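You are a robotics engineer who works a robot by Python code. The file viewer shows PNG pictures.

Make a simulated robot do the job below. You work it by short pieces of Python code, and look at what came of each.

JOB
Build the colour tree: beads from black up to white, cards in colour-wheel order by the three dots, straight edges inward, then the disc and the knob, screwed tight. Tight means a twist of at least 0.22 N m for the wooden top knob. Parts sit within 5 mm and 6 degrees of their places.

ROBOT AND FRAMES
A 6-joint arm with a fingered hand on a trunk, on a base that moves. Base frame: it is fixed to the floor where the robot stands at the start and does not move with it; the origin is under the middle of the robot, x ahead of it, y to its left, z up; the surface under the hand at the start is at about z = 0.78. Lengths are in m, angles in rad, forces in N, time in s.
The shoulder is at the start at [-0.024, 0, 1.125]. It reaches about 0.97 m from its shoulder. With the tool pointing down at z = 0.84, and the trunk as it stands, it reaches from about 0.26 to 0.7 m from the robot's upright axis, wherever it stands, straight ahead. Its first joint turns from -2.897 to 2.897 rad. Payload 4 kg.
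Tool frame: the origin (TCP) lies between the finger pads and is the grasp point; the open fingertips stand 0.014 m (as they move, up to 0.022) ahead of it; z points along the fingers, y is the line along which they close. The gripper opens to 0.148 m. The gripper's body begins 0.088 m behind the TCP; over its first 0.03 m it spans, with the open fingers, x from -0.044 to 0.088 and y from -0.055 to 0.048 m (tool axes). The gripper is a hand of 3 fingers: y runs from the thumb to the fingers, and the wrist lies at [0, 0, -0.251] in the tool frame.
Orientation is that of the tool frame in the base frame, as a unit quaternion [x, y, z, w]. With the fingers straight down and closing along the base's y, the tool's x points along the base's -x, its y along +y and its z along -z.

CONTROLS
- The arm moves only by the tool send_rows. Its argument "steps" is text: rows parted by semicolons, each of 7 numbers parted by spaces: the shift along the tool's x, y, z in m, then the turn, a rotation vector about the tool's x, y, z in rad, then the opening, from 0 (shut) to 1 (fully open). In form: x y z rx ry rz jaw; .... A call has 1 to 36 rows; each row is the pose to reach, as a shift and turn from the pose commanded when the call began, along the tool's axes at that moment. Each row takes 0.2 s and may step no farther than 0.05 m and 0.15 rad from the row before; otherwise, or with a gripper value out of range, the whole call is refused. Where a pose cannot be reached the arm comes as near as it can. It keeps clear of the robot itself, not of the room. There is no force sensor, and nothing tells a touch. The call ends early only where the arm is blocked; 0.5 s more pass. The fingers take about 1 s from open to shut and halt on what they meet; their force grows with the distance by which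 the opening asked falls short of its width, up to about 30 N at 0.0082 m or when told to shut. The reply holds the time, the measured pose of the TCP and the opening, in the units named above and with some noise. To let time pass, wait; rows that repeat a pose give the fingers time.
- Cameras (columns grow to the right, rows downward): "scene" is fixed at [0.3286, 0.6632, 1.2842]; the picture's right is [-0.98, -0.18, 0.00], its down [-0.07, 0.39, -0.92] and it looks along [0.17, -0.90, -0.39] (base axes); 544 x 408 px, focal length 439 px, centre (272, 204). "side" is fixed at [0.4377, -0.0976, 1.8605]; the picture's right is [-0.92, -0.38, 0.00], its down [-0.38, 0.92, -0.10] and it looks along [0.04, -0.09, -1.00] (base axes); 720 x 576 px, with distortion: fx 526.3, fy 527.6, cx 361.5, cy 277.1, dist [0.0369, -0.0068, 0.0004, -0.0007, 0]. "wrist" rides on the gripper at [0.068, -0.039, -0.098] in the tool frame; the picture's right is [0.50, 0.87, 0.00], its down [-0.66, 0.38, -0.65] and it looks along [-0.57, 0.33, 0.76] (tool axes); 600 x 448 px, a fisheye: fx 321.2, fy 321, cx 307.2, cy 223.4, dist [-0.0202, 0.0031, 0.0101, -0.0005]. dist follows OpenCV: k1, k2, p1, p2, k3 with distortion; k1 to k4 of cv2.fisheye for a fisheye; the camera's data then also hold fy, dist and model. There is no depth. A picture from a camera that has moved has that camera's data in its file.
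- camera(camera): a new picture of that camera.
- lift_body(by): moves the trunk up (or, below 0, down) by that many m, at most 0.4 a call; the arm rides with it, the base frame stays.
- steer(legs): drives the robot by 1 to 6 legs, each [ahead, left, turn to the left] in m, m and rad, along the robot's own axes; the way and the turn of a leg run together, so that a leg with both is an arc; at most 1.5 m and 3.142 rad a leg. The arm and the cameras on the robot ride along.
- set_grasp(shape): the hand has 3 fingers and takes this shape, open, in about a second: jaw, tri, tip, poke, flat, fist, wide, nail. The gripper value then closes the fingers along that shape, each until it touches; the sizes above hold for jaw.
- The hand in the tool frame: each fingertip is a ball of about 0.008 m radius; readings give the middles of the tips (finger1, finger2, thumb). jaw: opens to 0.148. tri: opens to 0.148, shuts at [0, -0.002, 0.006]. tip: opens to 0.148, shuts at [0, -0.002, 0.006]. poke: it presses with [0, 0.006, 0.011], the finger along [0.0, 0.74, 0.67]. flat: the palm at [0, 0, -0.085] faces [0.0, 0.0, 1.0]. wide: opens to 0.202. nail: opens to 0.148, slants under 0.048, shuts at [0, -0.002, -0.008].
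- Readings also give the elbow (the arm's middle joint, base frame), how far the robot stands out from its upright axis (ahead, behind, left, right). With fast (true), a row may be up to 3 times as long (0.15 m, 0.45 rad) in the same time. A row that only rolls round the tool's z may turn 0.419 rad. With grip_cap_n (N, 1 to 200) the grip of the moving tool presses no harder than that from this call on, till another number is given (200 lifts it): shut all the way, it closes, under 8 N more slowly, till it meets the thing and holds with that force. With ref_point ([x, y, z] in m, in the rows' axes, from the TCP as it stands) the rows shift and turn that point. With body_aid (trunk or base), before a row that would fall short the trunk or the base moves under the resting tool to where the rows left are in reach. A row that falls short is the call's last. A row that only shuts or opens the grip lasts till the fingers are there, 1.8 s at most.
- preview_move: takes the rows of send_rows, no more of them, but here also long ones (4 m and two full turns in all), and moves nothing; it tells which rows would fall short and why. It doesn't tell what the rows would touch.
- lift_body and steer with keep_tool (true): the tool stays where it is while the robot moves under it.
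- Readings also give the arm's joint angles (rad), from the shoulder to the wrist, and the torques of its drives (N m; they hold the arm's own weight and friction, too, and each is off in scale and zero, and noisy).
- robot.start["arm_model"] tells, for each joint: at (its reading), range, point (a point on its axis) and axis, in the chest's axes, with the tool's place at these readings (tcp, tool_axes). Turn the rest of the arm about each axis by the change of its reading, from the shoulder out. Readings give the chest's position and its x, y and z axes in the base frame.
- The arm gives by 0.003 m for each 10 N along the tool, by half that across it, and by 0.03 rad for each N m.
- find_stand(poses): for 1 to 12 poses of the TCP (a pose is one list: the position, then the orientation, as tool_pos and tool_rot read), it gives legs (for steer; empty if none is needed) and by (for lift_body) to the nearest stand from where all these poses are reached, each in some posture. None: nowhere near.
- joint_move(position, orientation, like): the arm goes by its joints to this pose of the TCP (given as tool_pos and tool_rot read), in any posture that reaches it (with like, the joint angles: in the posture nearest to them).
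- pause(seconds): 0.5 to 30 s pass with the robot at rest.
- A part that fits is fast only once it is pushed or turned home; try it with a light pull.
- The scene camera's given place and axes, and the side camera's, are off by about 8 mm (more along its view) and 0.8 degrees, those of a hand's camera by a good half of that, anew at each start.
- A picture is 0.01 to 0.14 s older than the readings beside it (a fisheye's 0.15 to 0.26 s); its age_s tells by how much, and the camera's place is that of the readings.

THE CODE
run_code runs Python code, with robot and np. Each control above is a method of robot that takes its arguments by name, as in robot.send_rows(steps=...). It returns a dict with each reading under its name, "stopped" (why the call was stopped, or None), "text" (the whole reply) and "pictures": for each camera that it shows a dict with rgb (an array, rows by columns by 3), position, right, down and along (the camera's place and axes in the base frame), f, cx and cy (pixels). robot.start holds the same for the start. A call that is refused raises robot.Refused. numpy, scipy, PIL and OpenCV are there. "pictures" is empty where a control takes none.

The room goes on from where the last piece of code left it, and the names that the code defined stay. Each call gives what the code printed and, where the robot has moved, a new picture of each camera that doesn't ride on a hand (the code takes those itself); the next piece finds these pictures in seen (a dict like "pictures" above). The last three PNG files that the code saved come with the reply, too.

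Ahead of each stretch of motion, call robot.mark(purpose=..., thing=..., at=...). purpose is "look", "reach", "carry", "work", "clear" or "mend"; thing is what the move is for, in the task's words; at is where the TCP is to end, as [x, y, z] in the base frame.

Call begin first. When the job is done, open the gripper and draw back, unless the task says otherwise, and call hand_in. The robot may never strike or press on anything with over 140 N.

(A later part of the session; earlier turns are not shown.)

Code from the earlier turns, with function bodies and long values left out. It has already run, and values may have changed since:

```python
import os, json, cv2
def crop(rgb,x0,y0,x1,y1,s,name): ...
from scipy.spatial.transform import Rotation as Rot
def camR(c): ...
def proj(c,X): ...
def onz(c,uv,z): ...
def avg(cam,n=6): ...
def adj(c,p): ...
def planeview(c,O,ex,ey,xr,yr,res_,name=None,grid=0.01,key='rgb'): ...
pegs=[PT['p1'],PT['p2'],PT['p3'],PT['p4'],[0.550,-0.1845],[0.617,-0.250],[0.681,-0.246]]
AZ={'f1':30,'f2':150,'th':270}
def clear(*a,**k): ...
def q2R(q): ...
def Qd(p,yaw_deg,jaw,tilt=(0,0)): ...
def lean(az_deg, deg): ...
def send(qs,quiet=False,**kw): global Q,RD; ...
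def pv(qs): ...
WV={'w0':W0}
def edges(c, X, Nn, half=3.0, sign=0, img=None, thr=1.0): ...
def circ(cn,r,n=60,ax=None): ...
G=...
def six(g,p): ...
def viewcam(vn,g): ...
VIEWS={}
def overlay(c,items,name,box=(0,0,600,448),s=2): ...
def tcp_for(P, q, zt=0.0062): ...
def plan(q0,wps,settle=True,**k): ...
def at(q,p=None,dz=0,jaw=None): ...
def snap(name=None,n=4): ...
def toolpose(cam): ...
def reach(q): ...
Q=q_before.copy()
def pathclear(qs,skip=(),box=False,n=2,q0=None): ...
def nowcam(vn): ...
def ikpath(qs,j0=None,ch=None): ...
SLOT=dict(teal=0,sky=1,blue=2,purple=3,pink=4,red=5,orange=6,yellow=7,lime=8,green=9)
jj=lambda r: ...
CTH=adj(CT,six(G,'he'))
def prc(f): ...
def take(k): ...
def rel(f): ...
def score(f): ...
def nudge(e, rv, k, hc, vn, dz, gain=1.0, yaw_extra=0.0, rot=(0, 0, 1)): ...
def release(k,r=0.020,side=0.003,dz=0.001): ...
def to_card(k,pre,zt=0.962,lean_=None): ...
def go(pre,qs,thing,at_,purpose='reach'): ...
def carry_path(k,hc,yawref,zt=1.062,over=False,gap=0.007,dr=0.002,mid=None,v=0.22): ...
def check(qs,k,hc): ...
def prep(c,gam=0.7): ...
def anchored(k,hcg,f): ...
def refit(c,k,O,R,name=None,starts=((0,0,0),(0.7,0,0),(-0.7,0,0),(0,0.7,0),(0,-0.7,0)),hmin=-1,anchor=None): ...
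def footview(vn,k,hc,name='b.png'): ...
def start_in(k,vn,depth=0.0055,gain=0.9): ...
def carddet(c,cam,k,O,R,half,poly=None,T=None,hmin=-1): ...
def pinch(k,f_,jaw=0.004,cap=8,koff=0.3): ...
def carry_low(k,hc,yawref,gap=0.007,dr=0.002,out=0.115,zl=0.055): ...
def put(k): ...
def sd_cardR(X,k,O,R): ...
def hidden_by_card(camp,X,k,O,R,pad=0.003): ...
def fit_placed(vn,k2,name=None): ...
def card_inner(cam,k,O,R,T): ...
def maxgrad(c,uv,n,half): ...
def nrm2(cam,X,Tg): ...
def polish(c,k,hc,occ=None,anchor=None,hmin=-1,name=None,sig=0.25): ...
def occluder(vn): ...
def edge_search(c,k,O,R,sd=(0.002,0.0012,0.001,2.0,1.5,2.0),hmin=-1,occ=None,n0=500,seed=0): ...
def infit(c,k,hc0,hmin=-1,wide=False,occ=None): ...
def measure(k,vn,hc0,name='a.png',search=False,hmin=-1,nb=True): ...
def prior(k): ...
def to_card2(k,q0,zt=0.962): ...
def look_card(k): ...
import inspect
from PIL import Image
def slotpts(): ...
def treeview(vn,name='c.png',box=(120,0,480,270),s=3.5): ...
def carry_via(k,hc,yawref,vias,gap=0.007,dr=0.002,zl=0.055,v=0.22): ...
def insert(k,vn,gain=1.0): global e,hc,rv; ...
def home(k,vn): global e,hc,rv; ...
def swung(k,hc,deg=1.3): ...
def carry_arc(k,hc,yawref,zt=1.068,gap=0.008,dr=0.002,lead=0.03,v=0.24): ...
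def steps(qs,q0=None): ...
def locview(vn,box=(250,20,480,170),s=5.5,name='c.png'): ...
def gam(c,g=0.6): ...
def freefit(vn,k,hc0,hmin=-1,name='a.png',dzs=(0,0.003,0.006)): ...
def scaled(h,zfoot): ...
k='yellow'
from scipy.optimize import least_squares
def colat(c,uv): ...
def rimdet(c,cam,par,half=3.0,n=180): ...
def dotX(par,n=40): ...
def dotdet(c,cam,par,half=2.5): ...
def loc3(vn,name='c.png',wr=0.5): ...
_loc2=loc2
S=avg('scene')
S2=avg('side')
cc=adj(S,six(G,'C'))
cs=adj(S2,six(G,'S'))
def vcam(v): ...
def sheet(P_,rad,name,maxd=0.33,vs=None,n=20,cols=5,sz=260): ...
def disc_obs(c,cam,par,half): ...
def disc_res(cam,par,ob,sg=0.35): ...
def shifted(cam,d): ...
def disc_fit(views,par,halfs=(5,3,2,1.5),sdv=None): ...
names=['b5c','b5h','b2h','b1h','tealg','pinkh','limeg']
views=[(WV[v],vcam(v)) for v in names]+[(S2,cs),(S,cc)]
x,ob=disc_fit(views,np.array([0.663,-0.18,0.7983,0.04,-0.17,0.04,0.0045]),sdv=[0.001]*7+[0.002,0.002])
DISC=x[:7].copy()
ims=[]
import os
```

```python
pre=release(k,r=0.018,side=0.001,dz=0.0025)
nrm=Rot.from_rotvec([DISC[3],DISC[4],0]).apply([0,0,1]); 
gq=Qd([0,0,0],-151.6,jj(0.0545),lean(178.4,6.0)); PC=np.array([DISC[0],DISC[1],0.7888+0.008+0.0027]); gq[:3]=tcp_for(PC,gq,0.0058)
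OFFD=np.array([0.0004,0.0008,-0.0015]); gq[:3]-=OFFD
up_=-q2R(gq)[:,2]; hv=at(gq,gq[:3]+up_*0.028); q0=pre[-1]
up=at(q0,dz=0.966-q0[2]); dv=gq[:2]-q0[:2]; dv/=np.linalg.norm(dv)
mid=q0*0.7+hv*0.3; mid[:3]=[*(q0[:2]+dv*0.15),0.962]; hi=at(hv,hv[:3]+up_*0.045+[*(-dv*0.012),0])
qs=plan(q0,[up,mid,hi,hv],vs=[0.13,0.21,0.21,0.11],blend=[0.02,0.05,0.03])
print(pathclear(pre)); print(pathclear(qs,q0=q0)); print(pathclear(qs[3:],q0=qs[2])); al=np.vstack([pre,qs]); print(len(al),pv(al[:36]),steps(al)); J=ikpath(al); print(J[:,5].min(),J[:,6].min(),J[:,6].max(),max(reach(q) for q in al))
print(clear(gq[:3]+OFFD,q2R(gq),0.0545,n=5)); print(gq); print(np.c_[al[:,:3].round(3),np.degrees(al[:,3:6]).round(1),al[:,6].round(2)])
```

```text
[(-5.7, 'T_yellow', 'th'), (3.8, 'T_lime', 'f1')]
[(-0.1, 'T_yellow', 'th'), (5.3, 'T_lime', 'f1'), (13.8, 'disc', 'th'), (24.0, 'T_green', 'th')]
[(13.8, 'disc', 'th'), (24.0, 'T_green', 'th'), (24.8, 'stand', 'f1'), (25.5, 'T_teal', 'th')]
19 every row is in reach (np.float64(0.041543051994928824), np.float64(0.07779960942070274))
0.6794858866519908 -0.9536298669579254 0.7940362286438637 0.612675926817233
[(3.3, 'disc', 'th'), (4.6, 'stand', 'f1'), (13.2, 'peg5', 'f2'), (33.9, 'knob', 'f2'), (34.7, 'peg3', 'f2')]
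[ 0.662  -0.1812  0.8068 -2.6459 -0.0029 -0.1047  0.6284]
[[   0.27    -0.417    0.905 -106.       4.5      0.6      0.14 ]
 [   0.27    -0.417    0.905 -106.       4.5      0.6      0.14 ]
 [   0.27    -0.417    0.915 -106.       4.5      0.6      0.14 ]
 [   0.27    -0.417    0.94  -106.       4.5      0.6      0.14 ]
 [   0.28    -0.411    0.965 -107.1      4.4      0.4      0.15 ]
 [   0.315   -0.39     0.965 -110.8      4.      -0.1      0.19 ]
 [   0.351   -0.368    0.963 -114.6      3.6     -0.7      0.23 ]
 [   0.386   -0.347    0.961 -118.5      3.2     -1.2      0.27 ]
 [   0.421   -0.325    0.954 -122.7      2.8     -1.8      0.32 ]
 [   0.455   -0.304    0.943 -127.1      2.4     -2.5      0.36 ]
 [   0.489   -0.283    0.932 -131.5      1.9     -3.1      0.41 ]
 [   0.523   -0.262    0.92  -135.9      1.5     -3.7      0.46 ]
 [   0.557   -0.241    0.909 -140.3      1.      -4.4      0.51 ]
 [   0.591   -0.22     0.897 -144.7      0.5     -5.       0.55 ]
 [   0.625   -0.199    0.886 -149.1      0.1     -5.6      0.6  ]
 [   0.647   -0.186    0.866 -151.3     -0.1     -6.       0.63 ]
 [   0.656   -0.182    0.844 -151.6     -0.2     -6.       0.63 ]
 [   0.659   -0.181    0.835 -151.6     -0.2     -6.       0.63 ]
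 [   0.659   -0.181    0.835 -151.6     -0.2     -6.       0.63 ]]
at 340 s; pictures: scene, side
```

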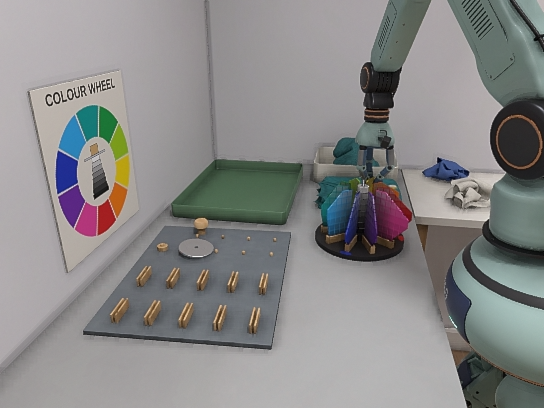

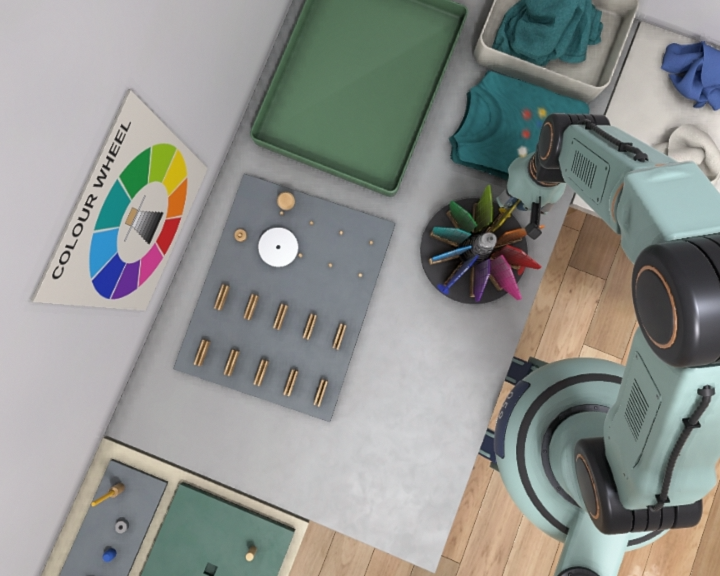

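```python
go(pre,qs,'disc',gq[:3])
c=snap('dh',n=8); cam=nowcam('dh')
x,ob=disc_fit([(c,cam)]+views[:3],DISC.copy(),halfs=(5,3,2,1.5),sdv=[0.003,0.001,0.001,0.001])
cam2=shifted(cam,x[7:10]); p,R=toolpose(cam2); print('tool-cmd',((p-Q[:3])*1000).round(2), 'disc in tool',(R.T@(x[:3]-p)*1000).round(1))
overlay(c,[(proj(cam2,circ(x[:3],x[5],90,ax=x[3:5])[0]),(0,255,255)),(ob[0][0][1],(255,0,0))],'a.png',(0,0,600,448),2.2)
```

```text
t=344.8 pos=[ 0.6593 -0.18    0.8337] yaw=-151.8 tilt=[-0.4 -5.8] err_mm=[ 0.2  1.1 -0.9] w=0.0915 stop=None
   tips [[0.0469, 0.0269, 0.0067], [-0.0467, 0.0269, 0.0055], [-0.0002, -0.0538, 0.0058]] j [0.223, 0.873, 0.0, 1.337, 0.068, 0.702, 0.81] tq [1.38, -23.96, -0.79, -6.43, 0.31, -0.07, 0.07]
centre [ 0.6629 -0.1801  0.799 ] tilt 7.88 high side az -1.0 R 0.0394 hole 0.0044 sd [0.62 0.79 1.19 2.57 2.46 0.29 0.05]
[(60, 16), (50, 16), (58, 16), (46, 16)] [[-0.8, -0.5, -1.3], [0.0, -0.0, -0.7], [-0.0, -0.1, 0.5], [0.1, 0.1, 0.2]] 0.2
tool-cmd [-0.39  0.84 -2.62] disc in tool [ 1.  -0.  33.3]
at 345 s; pictures: scene, side, a.png
```

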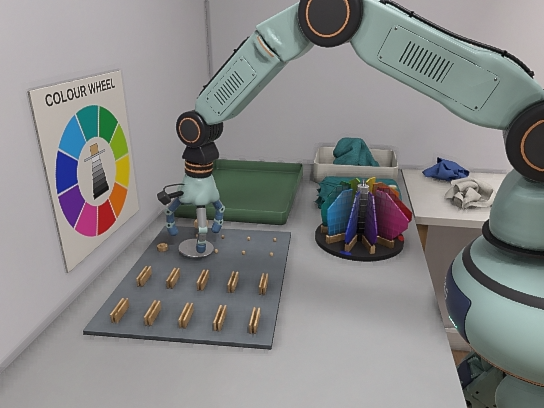

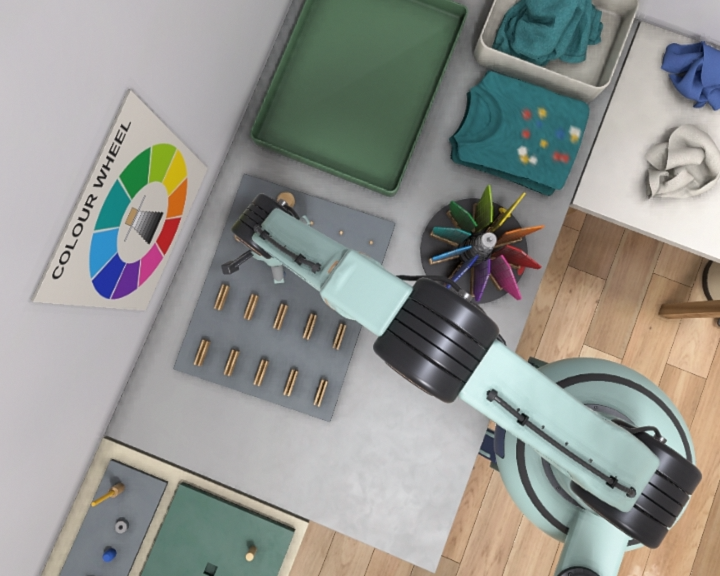

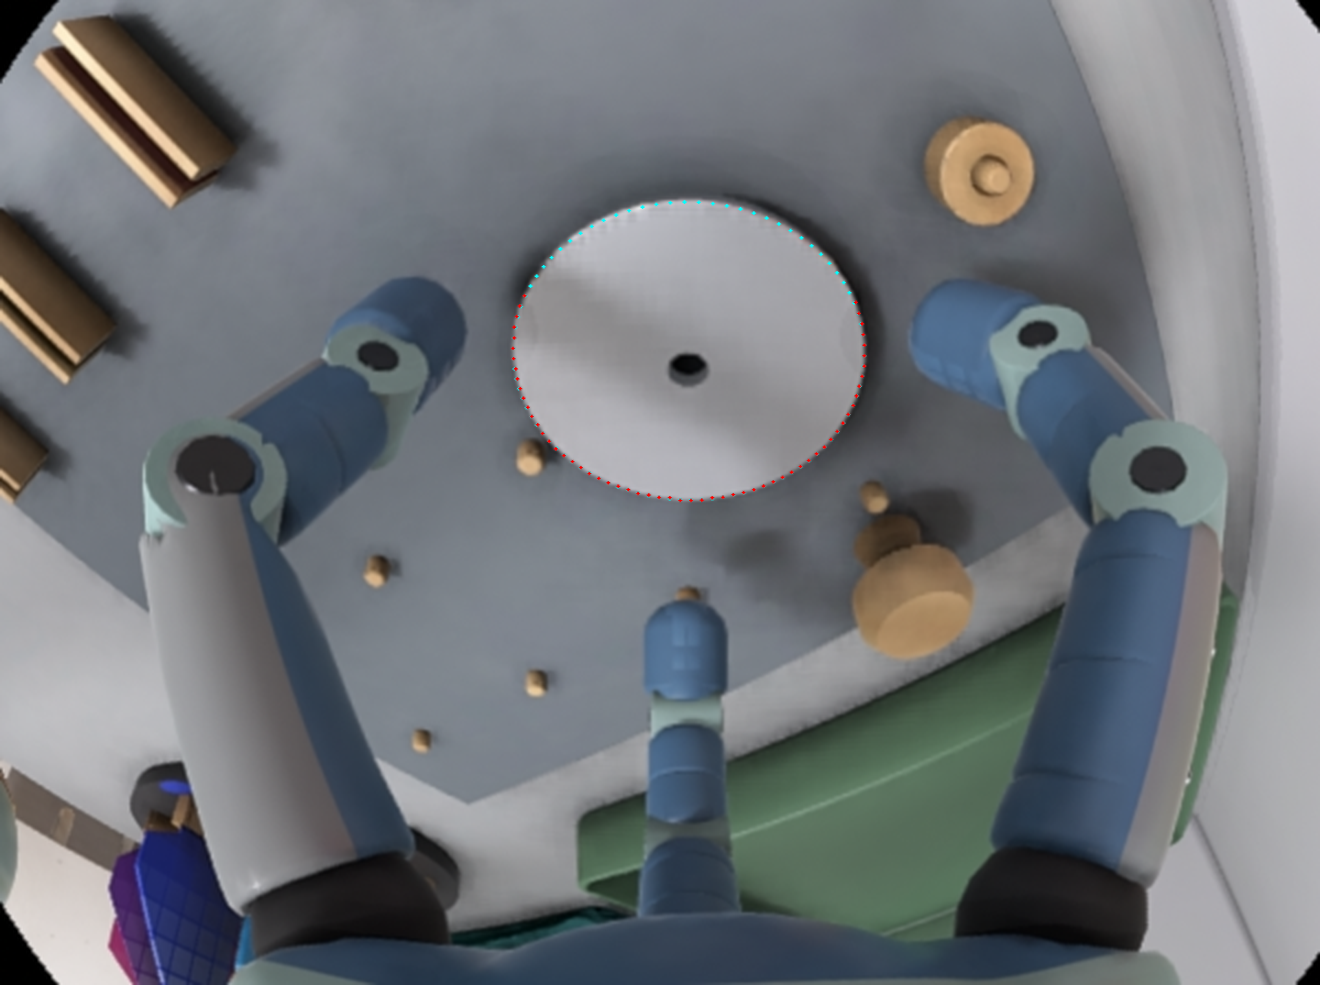

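```python
DISC=x[:7].copy(); R0=q2R(Q); g=at(Q,Q[:3]+R0@np.array([0.0008,0.0,0.0288]))
send(plan(Q,[g],v=0.05))
c=snap('dg',n=6); cam=nowcam('dg')
def disc_in_tool(c,par,halfs=(6,4,2.5,1.5),R_=0.0394,rh=0.00435,name='a.png',box=(130,60,490,320)):
    # par: centre of the top face in the tool frame, rotation of its normal; camera CTH
    F=np.diag([1.,-1,-1]); cam=dict(CTH); cam['position']=F@CTH['position']
    for n in ('right','down','along'): cam[n]=F@np.asarray(CTH[n])
    x=np.array(par,float)
    for h_ in halfs:
        ob=disc_obs(c,cam,np.r_[x,R_,rh],h_); s=least_squares(lambda x:disc_res(cam,np.r_[x,R_,rh],ob),x,loss='soft_l1',x_scale=1e-3); x=s.x
    sd=np.sqrt(np.diag(np.linalg.inv(s.jac.T@s.jac))); P_=F@x[:3]; n_=F@Rot.from_rotvec([x[3],x[4],0]).apply([0,0,1])
    tips=[float((P_@n_-np.array([0.04*np.cos(np.radians(AZ[f])),0.04*np.sin(np.radians(AZ[f])),0])@n_)/n_[2]) for f in ('f1','f2','th')]
    print('top centre',(P_*1000).round(2),'normal',n_.round(4),'top edge z at f1,f2,th',(np.array(tips)*1000).round(1),'sd',(sd*1000).round(2),(len(ob[0][0]),len(ob[1][0])),np.median(np.abs(s.fun)).round(2))
    if name: overlay(c,[(proj(cam,circ(x[:3],R_,90,ax=x[3:5])[0]),(0,255,255)),(ob[0][1],(255,0,0)),(ob[1][1],(255,0,0))],name,box,3.5)
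    return dict(x=x,P=P_,n=n_)
p,R=toolpose(cam); F=np.diag([1.,-1,-1]); n0=F@R.T@Rot.from_rotvec([DISC[3],DISC[4],0]).apply([0,0,1])
d0=disc_in_tool(c,np.r_[F@np.array([0.0002,0,0.0055]),-n0[1],n0[0]])
```

```text
t=345.9 pos=[ 0.6633 -0.1802  0.8077] yaw=-151.7 tilt=[-0.5 -5.9] err_mm=[0.5 0.6 1.7] w=0.0915 stop=None
   tips [[0.0469, 0.0269, 0.0067], [-0.0467, 0.0269, 0.0055], [-0.0002, -0.0538, 0.0058]] j [0.222, 0.93, 0.0, 1.306, 0.068, 0.675, 0.81] tq [0.94, -20.22, -0.52, -5.41, 0.2, -0.1, 0.09]
top centre [ 0.27 -0.97  7.86] normal [-0.0345 -0.0085 -0.9994] top edge z at f1,f2,th [6.5 8.9 8.2] sd [0.09 0.07 0.11 2.63 2.58] (59, 16) 0.35
at 346 s; pictures: scene, side, a.png
```

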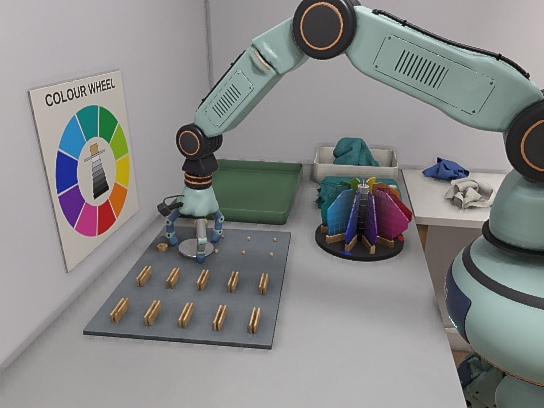

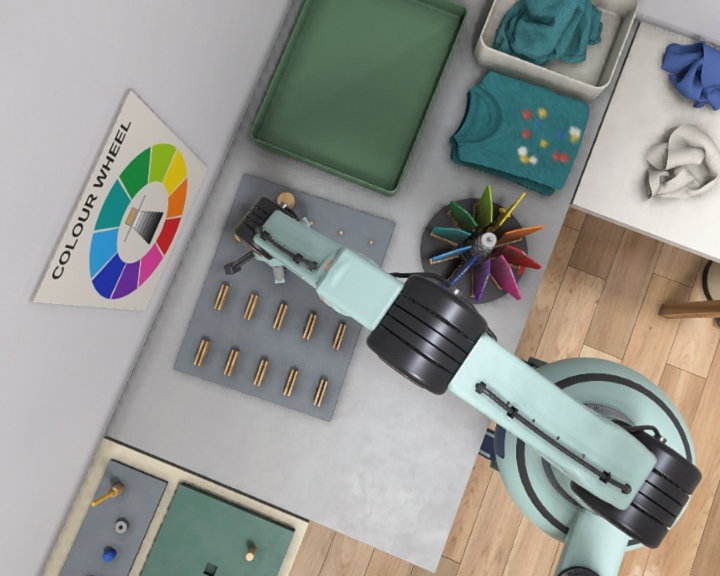

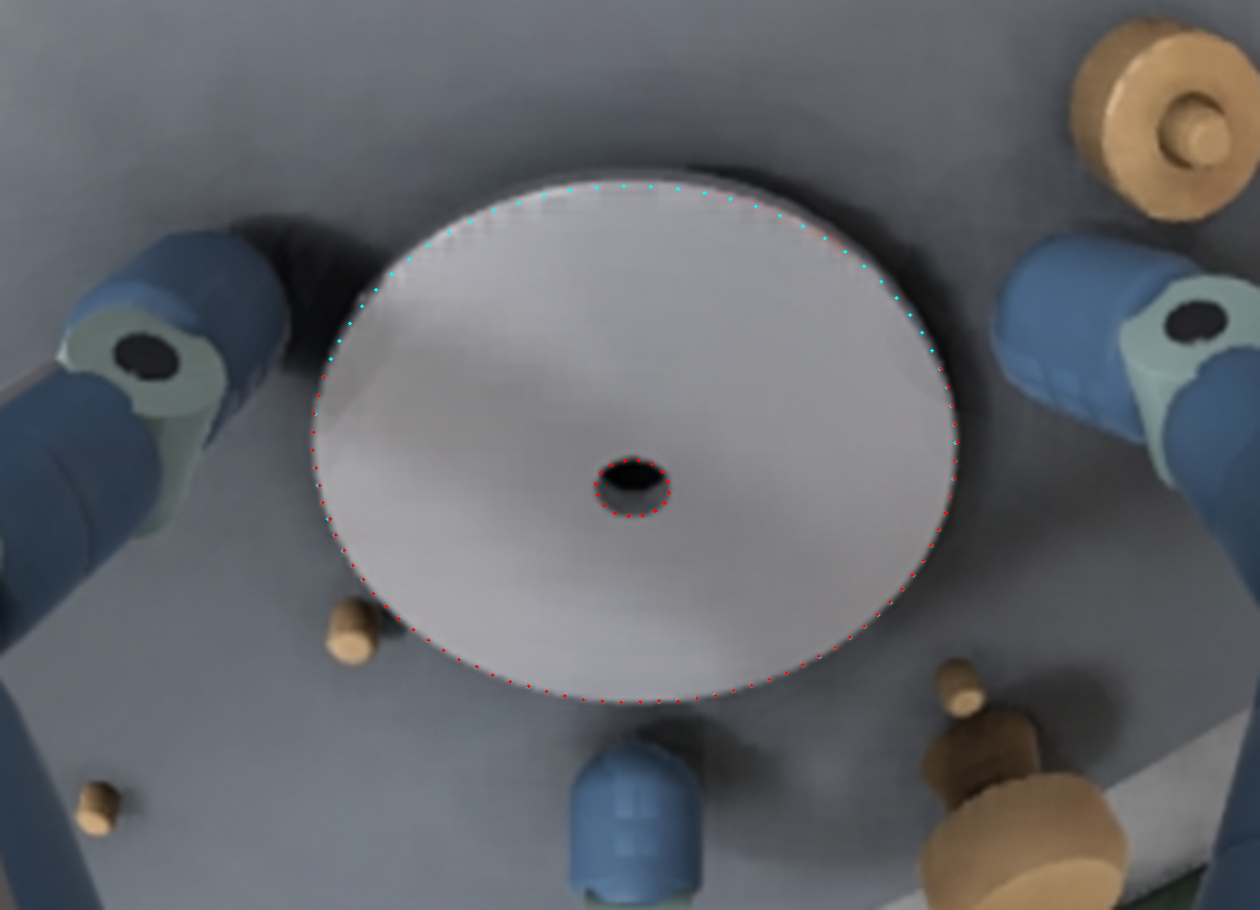

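```python
T=np.array([[0.0545*np.cos(np.radians(AZ[f])),0.0545*np.sin(np.radians(AZ[f])),0.0058] for f in ('f1','f2','th')])*[0.99,0.99,1]
def sphere_sil(cam,Cc,r,n=40):
    d=Cc-cam['position']; L=np.linalg.norm(d); d=d/L; u=np.cross(d,[0,0,1.]); u/=np.linalg.norm(u); v=np.cross(d,u); t=np.linspace(0,2*np.pi,n,endpoint=False)
    return Cc-d*r*r/L+(np.cos(t)[:,None]*u+np.sin(t)[:,None]*v)*r*np.sqrt(1-r*r/L/L)
it=[]
for Cc in T: it+=[(proj(CTH,sphere_sil(CTH,Cc,0.008)),(255,255,0)),(proj(CTH,sphere_sil(CTH,Cc,0.0098)),(255,0,0)),(proj(CTH,Cc),(255,255,255))]
n_=d0['n']; 
for tt,col in ((0.004,(0,255,0)),(0.005,(0,255,255)),(0.006,(255,0,255))):
    Xh=circ([0,0,0],0.00435,24)[0]; Xh[:,2]=-(Xh[:,:2]@n_[:2])/n_[2]; it.append((proj(CTH,Xh[np.abs(np.arctan2(Xh[:,1],Xh[:,0])%(2*np.pi)-np.radians(150))<0.7]+d0['P']-n_*tt),col))
overlay({'rgb':gam(c,0.8)},it,'a.png',(130,90,490,320),3.7)
overlay({'rgb':gam(c,0.6)},it,'b.png',(290,180,330,220),20)
```

```text
at 346 s; pictures: a.png, b.png
```

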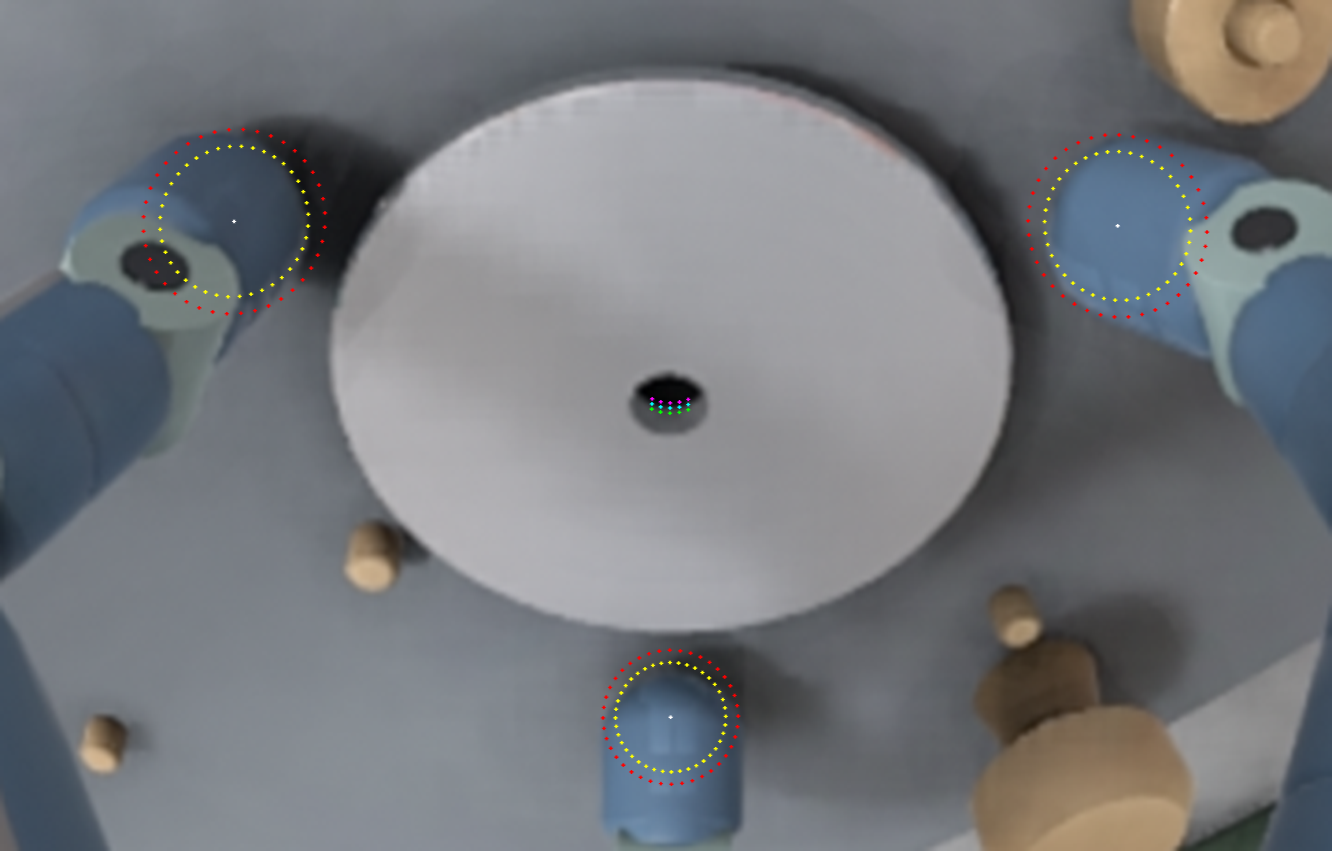

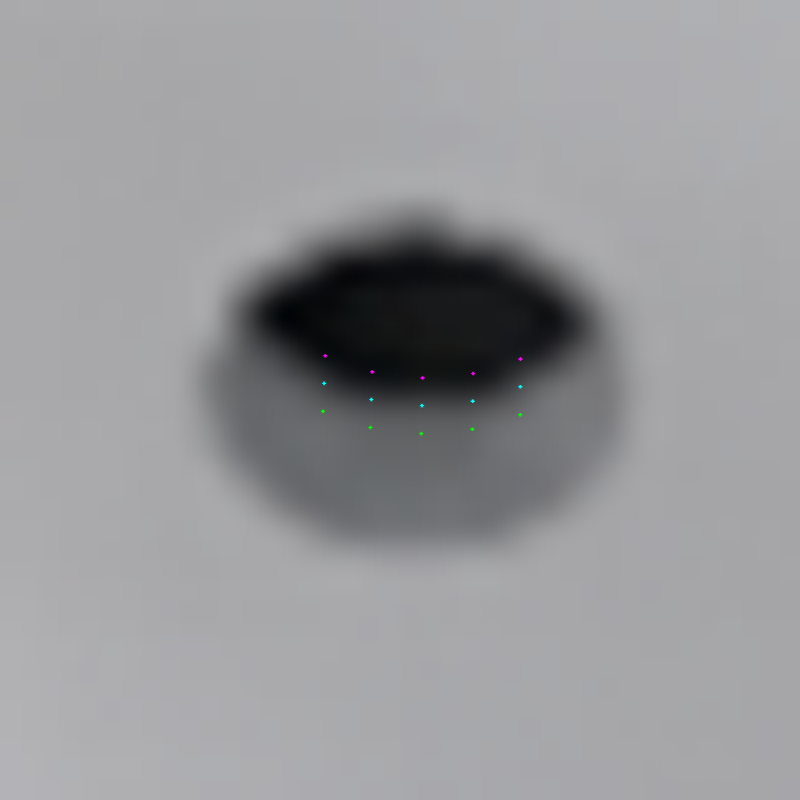

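```python
send([at(Q,jaw=0.0735/0.148)],grip_cap_n=12)
for _ in range(4): robot.camera(camera='wrist')
c=snap('dc',n=6); d1=disc_in_tool(c,d0['x'])
```

```text
t=346.6 pos=[ 0.6611 -0.1795  0.807 ] yaw=-152.0 tilt=[-0.4 -5.8] err_mm=[-1.7  1.3  1. ] w=0.0829 stop=None
   tips [[0.04, 0.0223, 0.0058], [-0.0433, 0.0246, 0.0048], [-0.0001, -0.0513, 0.0055]] j [0.222, 0.93, 0.0, 1.304, 0.07, 0.677, 0.808] tq [1.49, -21.44, -0.99, -5.76, 0.25, -0.42, 0.02]
top centre [-0.37 -0.69  5.47] normal [-0.0348 -0.009  -0.9994] top edge z at f1,f2,th [4.1 6.5 5.8] sd [0.09 0.06 0.11 2.49 2.57] (60, 16) 0.37
at 347 s; pictures: scene, side, a.png
```

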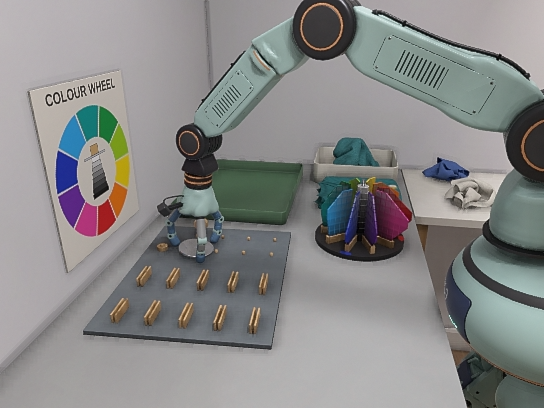

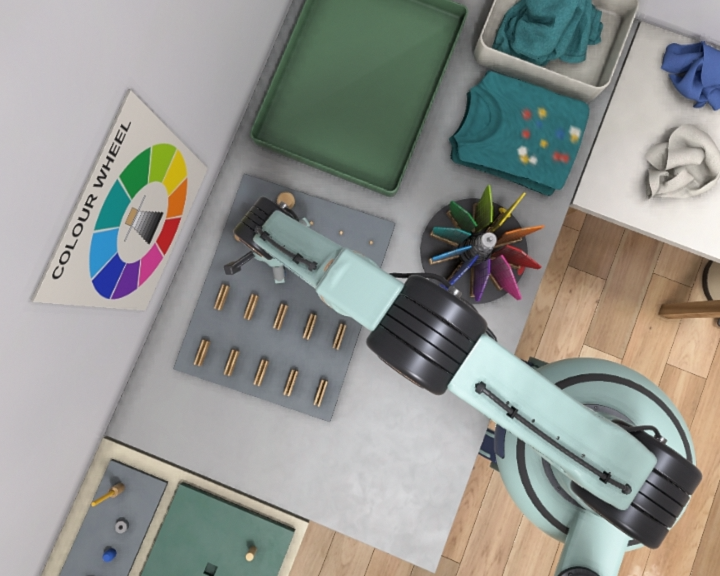

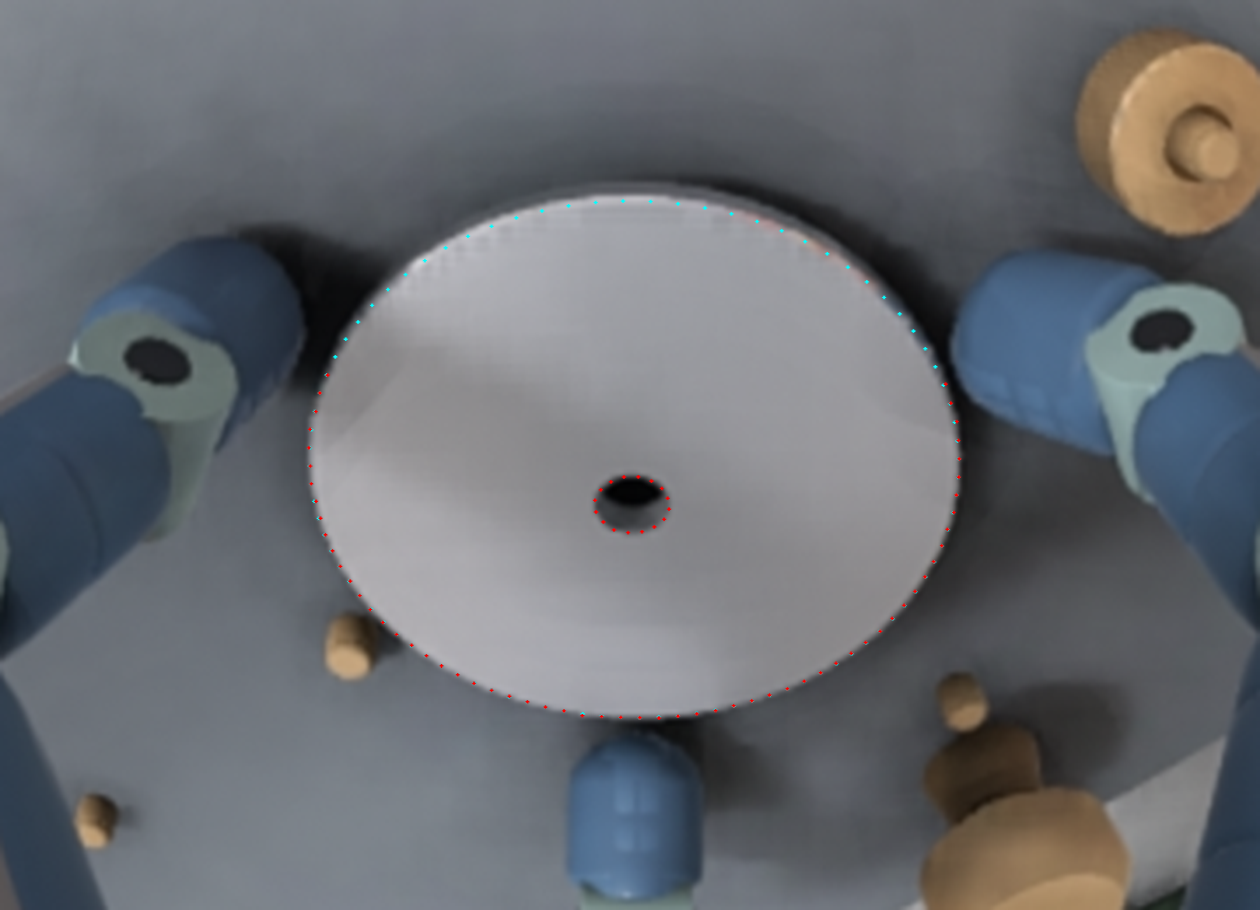

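```python
a=at(Q,dz=0.0012,jaw=0.070/0.148); send([(at(Q,jaw=a[6])+a)/2,a,a])
for _ in range(4): robot.camera(camera='wrist')
c=snap('dc2',n=6); d1=disc_in_tool(c,d1['x'])
```

```text
t=347.7 pos=[ 0.663  -0.1801  0.8093] yaw=-151.8 tilt=[-0.6 -6.3] err_mm=[0.2 0.7 2.1] w=0.0694 stop=None
   tips [[0.0308, 0.0187, 0.004], [-0.0342, 0.0212, 0.0048], [0.0003, -0.0448, 0.0062]] j [0.222, 0.923, 0.0, 1.312, 0.072, 0.67, 0.805] tq [1.78, -19.48, -0.84, -5.1, 0.14, -0.28, 0.07]
top centre [-1.92 -0.96  8.52] normal [-0.0226  0.0596 -0.998 ] top edge z at f1,f2,th [ 8.9 10.5  6.1] sd [0.16 0.09 0.18 3.32 3.06] (41, 13) 0.39
at 348 s; pictures: scene, side, a.png
```

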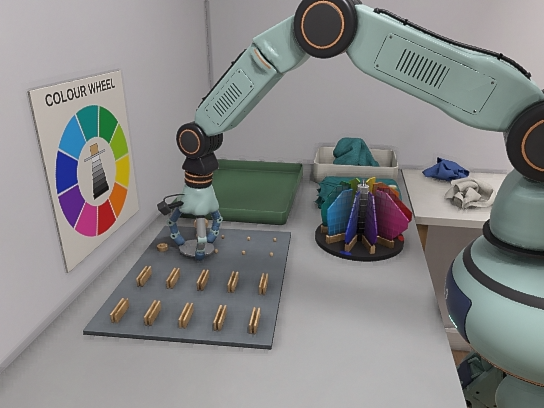

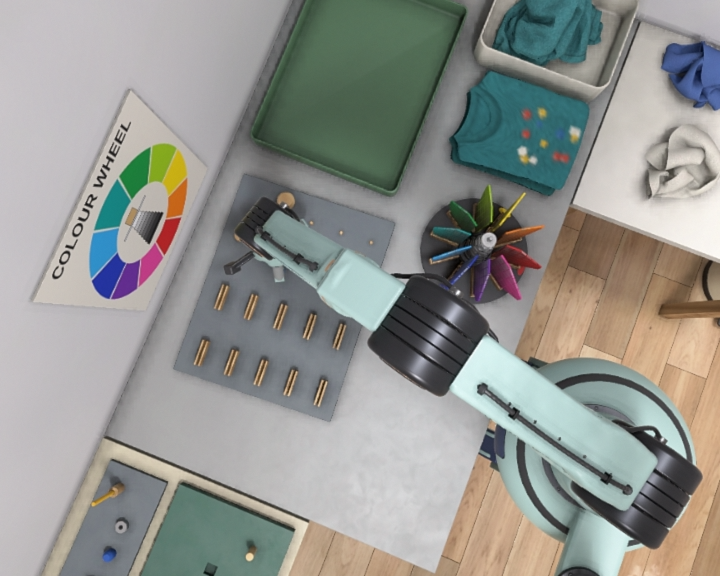

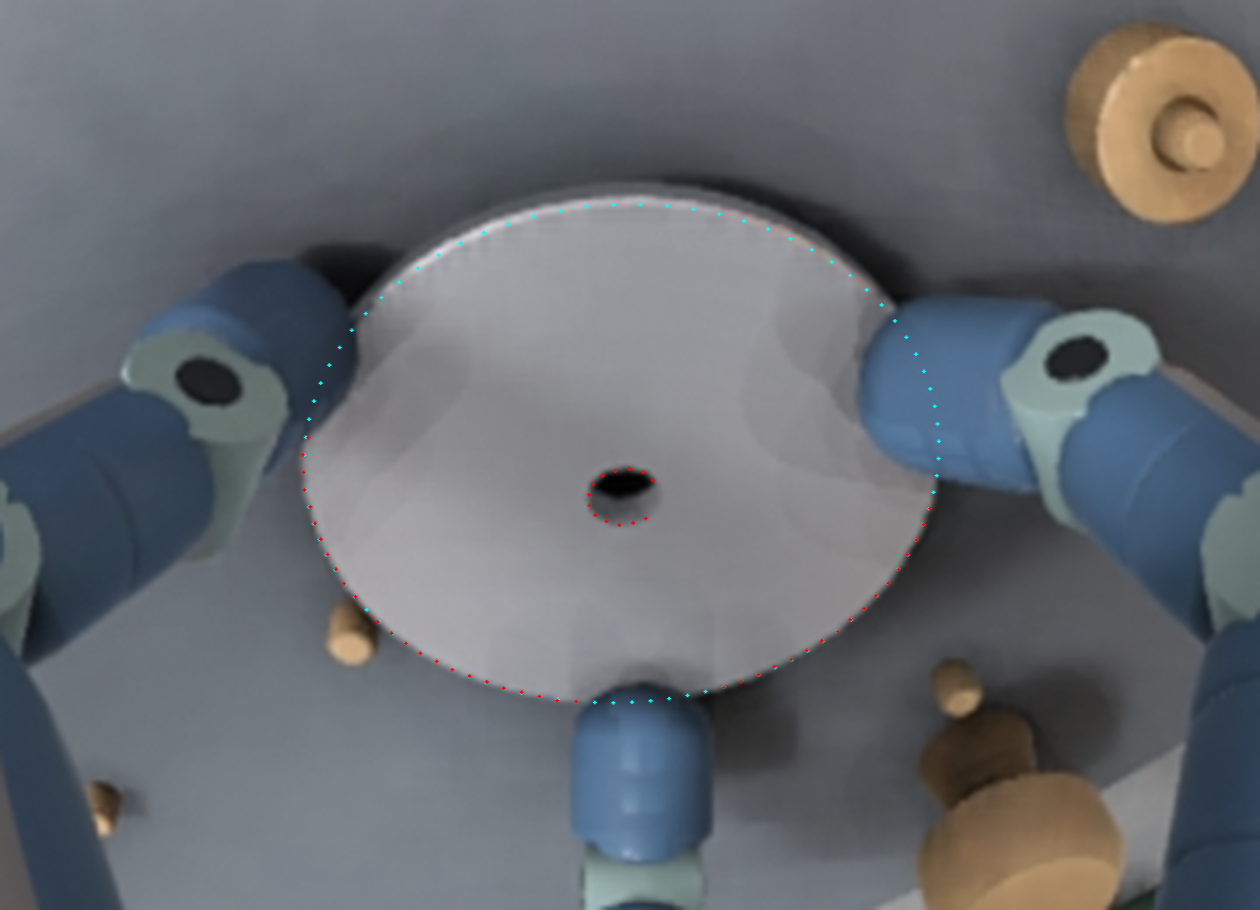

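```python
def disc_world(vn,d,cam=None):
    p,R=toolpose(cam or nowcam(vn)); P_=p+R@d['P']; n=R@d['n']
    print(vn,'disc top centre',P_.round(4),'tilt',np.degrees(np.arccos(n[2])).round(2),'high az',np.degrees(np.arctan2(-n[1],-n[0])).round(1),'tool-cmd',((p-WV[vn]['Q'][:3])*1000).round(1)); return P_,n
for v,d in (('dg',d0),('dc2',d1)): disc_world(v,d)
# pegs, seen from the hover and touch views
def pegfit(vn,P0,name=None):
    c=WV[vn]; cam=nowcam(vn); return proj(cam,P0)[0]
PG=np.array([[0.6159,-0.1817],[0.552,-0.1857],[0.6205,-0.2517],[0.684,-0.2475],[0.5566,-0.2559],[0.744,-0.1733]])
for vn,nm in (('dh','a.png'),('dc','b.png')):
    planeview({**nowcam(vn),'rgb':gam(WV[vn],0.8)},[0,0,0.7962],[1,0,0],[0,1,0],(0.53,0.77),(-0.28,-0.13),0.0002,name=nm,grid=0.01)
```

```text
dg disc top centre [ 0.6637 -0.1796  0.7995] tilt 7.92 high az -0.2 tool-cmd [0.3 0.4 1.3]
dc2 disc top centre [ 0.6611 -0.1802  0.8004] tilt 6.59 high az 28.6 tool-cmd [-0.5  0.7  1.8]
at 348 s; pictures: a.png, b.png
```

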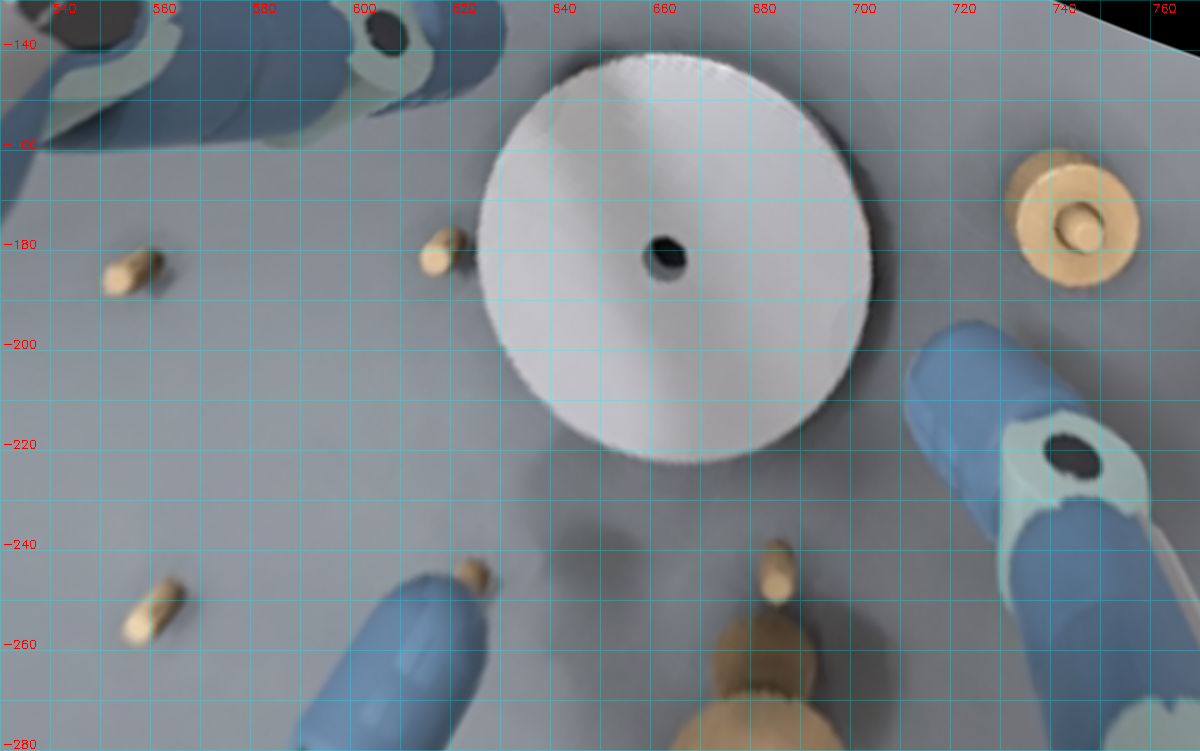

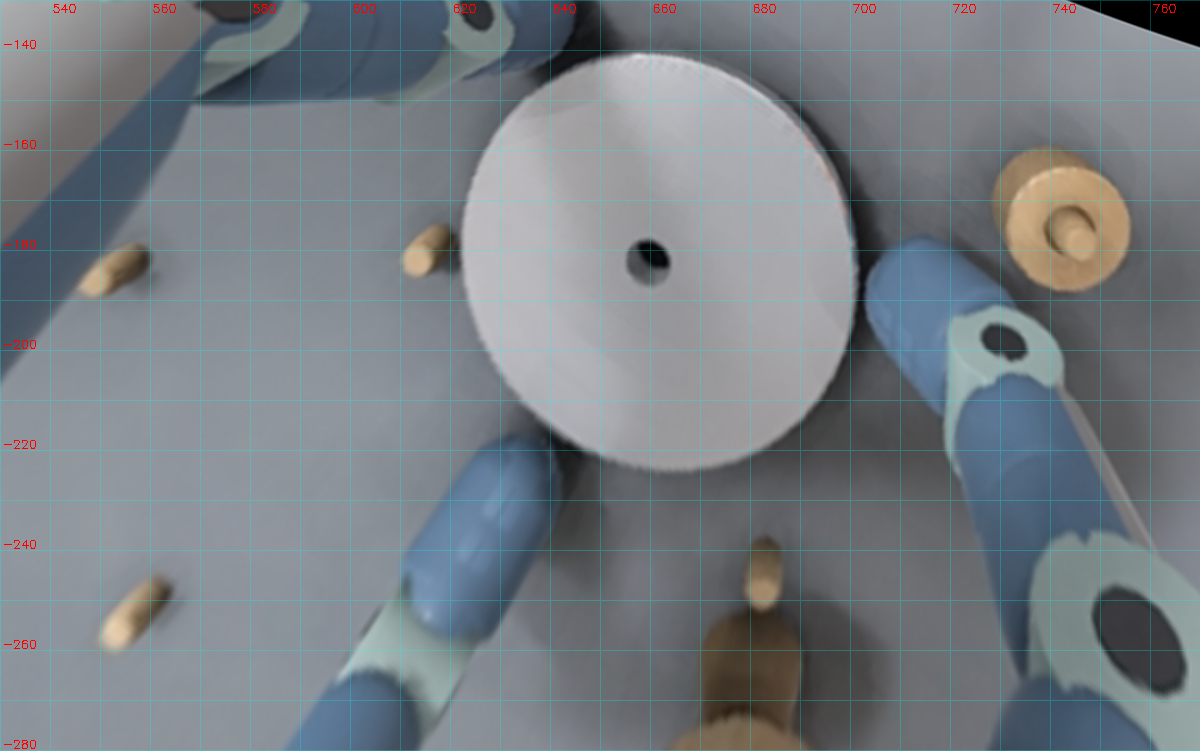

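```python
robot.mark(purpose='mend',thing='disc',at=[0.652,-0.181,0.815])
u_=np.array([np.cos(np.radians(3.7)),np.sin(np.radians(3.7)),0]); RO=0.0545
a=at(Q,dz=0.0015,jaw=jj(RO)); b=at(a,dz=0.011)
hv=Qd([*(np.array([0.6618,-0.1800])-0.0099*u_[:2]-OFFD[:2]),0.8205+0.0015],-146.3,jj(RO))
qs=np.vstack([a,at(a,dz=0.002),plan(at(a,dz=0.002),[b,hv],v=0.05,w=0.25,blend=[0.005])]); print(len(qs))
send(qs)
def look_disc(vn,d,name='a.png',**kw):
    for _ in range(6): robot.camera(camera='wrist')
    c=snap(vn,n=6); d=disc_in_tool(c,d,name=name,**kw); disc_world(vn,d); return d
def disc_guess(P_,n,q=None):
    q=Q if q is None else q; R=q2R(q); n0=F@R.T@n; return np.r_[F@R.T@(P_-q[:3]-OFFD),-n0[1],n0[0]]
d2=look_disc('dm1',disc_guess(np.array([0.6618,-0.180,0.799]),nrm),halfs=(8,5,3,2,1.5))
```

```text
7
t=349.3 pos=[ 0.6515 -0.1811  0.8205] yaw=-146.6 tilt=[-0.4 -0.1] err_mm=[-0.   0.3 -1.5] w=0.0919 stop=None
   tips [[0.0474, 0.027, 0.0064], [-0.0471, 0.0266, 0.0063], [-0.0006, -0.054, 0.0059]] j [0.22, 0.934, 0.0, 1.236, 0.028, 0.84, 0.754] tq [1.56, -23.63, -1.1, -6.82, 0.24, 0.11, 0.06]
top centre [ 7.48  3.84 20.26] normal [-0.1085 -0.0555 -0.9926] top edge z at f1,f2,th [16.4 24.  23.5] sd [0.11 0.08 0.14 3.03 2.95] (56, 16) 0.35
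dm1 disc top centre [ 0.6597 -0.1803  0.8004] tilt 7.06 high az 2.6 tool-cmd [-0.2  0.4 -1.4]
at 349 s; pictures: scene, side, a.png
```

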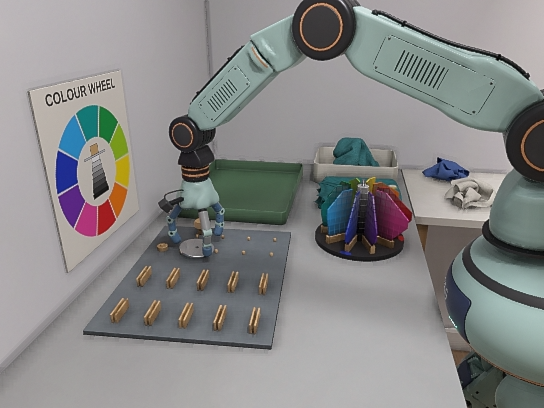

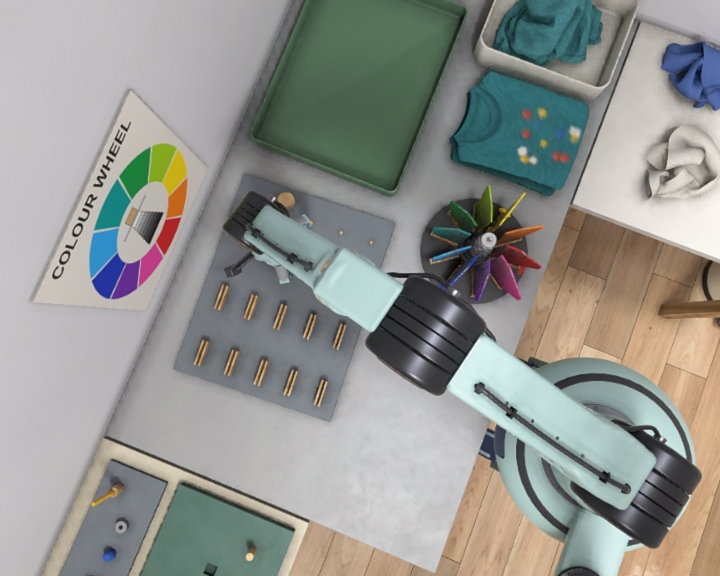

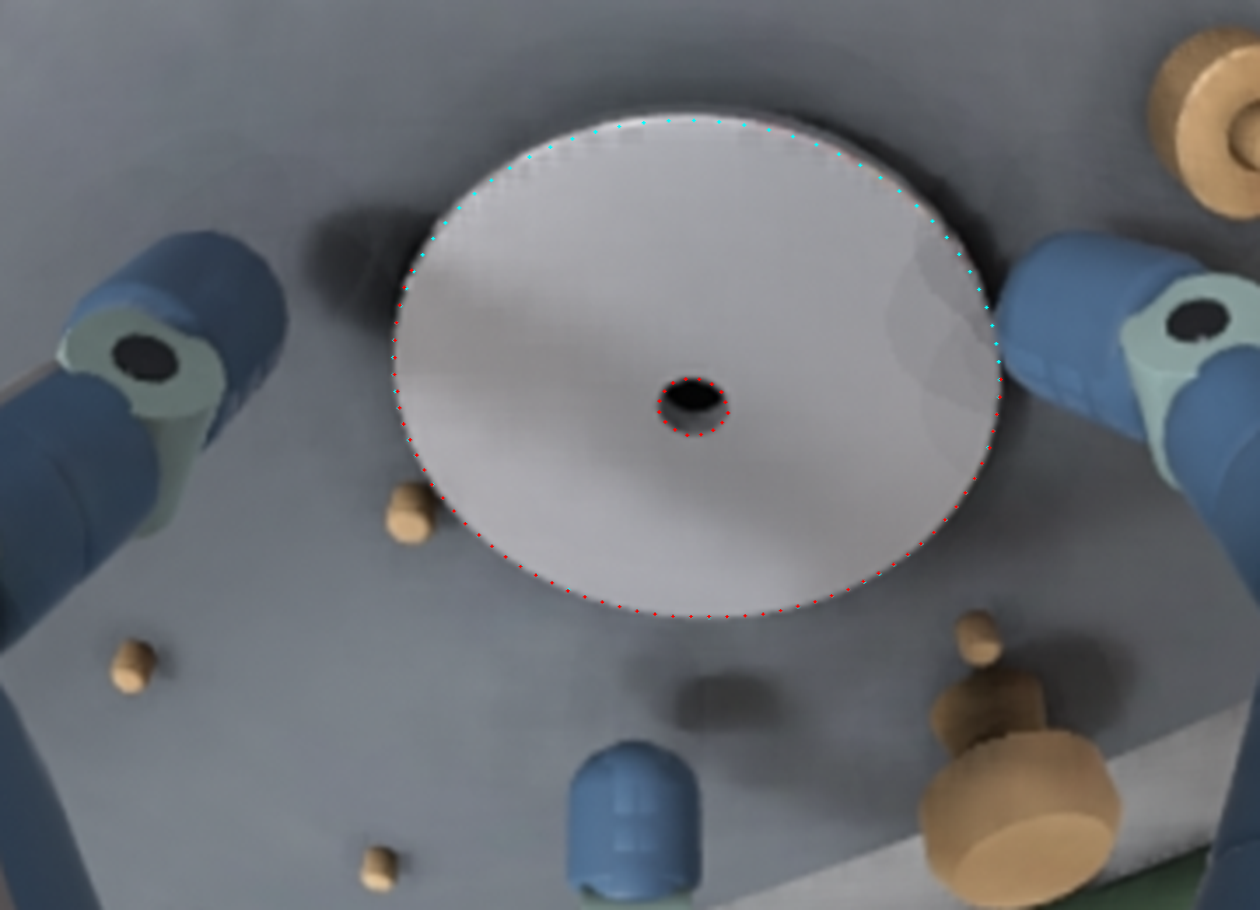

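```python
cam=nowcam('dm1'); c=WV['dm1']
px=np.array([(410,524),(131,675),(380,874),(981,646)])/3.5+[130,60]-0.36
ims=[np.array(Image.fromarray(gam(c,0.8)).crop((int(x)-12,int(y)-12,int(x)+13,int(y)+13)).resize((300,300),Image.LANCZOS)) for x,y in px]
for im,(x,y) in zip(ims,px): cv2.circle(im,(int((x-int(x)+12.5)*12),int((y-int(y)+12.5)*12)),2,(255,0,0),-1)
Image.fromarray(np.hstack(ims)).save('b.png')
for z in (0.795,0.797,0.799):
    Pp=onz(cam,px,z); print(z,Pp[:,:2].round(4).tolist(),np.linalg.norm(Pp[0]-Pp[1]).round(4),np.linalg.norm(Pp[1]-Pp[2]).round(4),np.linalg.norm(Pp[3]-Pp[2]).round(4))
print([ (G[f'Pp{i}x'].round(4),G[f'Pp{i}y'].round(4)) for i in (1,2,3,4)])
P_,n=disc_world('dm1',d2); Pp=onz(cam,px,0.7975); hid=2*Pp[0]-Pp[1]; print('hidden',hid,'underside at its near edge',P_[2]-((hid[:2]-0.0032*u_[:2]-P_[:2])@n[:2])/n[2]-0.005/n[2],'low bottom',P_[2]-0.04*np.sqrt(1-n[2]**2)-0.005)
p,R=toolpose(cam); f1=p+R@[0.0472,0.027,0.006]; print('f1',f1,'rel. to centre along/side',(f1-P_)@u_,(f1-P_)@np.cross([0,0,1],u_),'peg side',(hid-P_)@np.cross([0,0,1],u_),(Pp[0]-P_)@np.cross([0,0,1],u_),(Pp[0]-P_)@u_,(hid-P_)@u_)
```

```text
0.795 [[0.6134, -0.1834], [0.549, -0.1884], [0.5549, -0.258], [0.6829, -0.2474]] 0.0646 0.0698 0.1285
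0.797 [[0.6145, -0.1822], [0.5512, -0.1871], [0.557, -0.2556], [0.683, -0.2452]] 0.0635 0.0687 0.1264
0.799 [[0.6157, -0.1809], [0.5534, -0.1858], [0.559, -0.2532], [0.683, -0.2429]] 0.0625 0.0676 0.1244
[(np.float64(0.4926), np.float64(-0.2601)), (np.float64(0.4878), np.float64(-0.1897)), (np.float64(0.5566), np.float64(-0.2559)), (np.float64(0.6159), np.float64(-0.1817))]
dm1 disc top centre [ 0.6597 -0.1803  0.8004] tilt 7.06 high az 2.6 tool-cmd [-0.2  0.4 -1.4]
hidden [ 0.6779 -0.1769  0.7975] underside at its near edge 0.7972222939941445 low bottom 0.790460798142078
f1 [ 0.7056 -0.1777  0.8147] rel. to centre along/side 0.04596067768317353 -0.00036824785258277433 peg side 0.002133406925570715 0.0012848080937084825 -0.04484243244713006 0.01843097437706335
at 349 s; pictures: b.png
```

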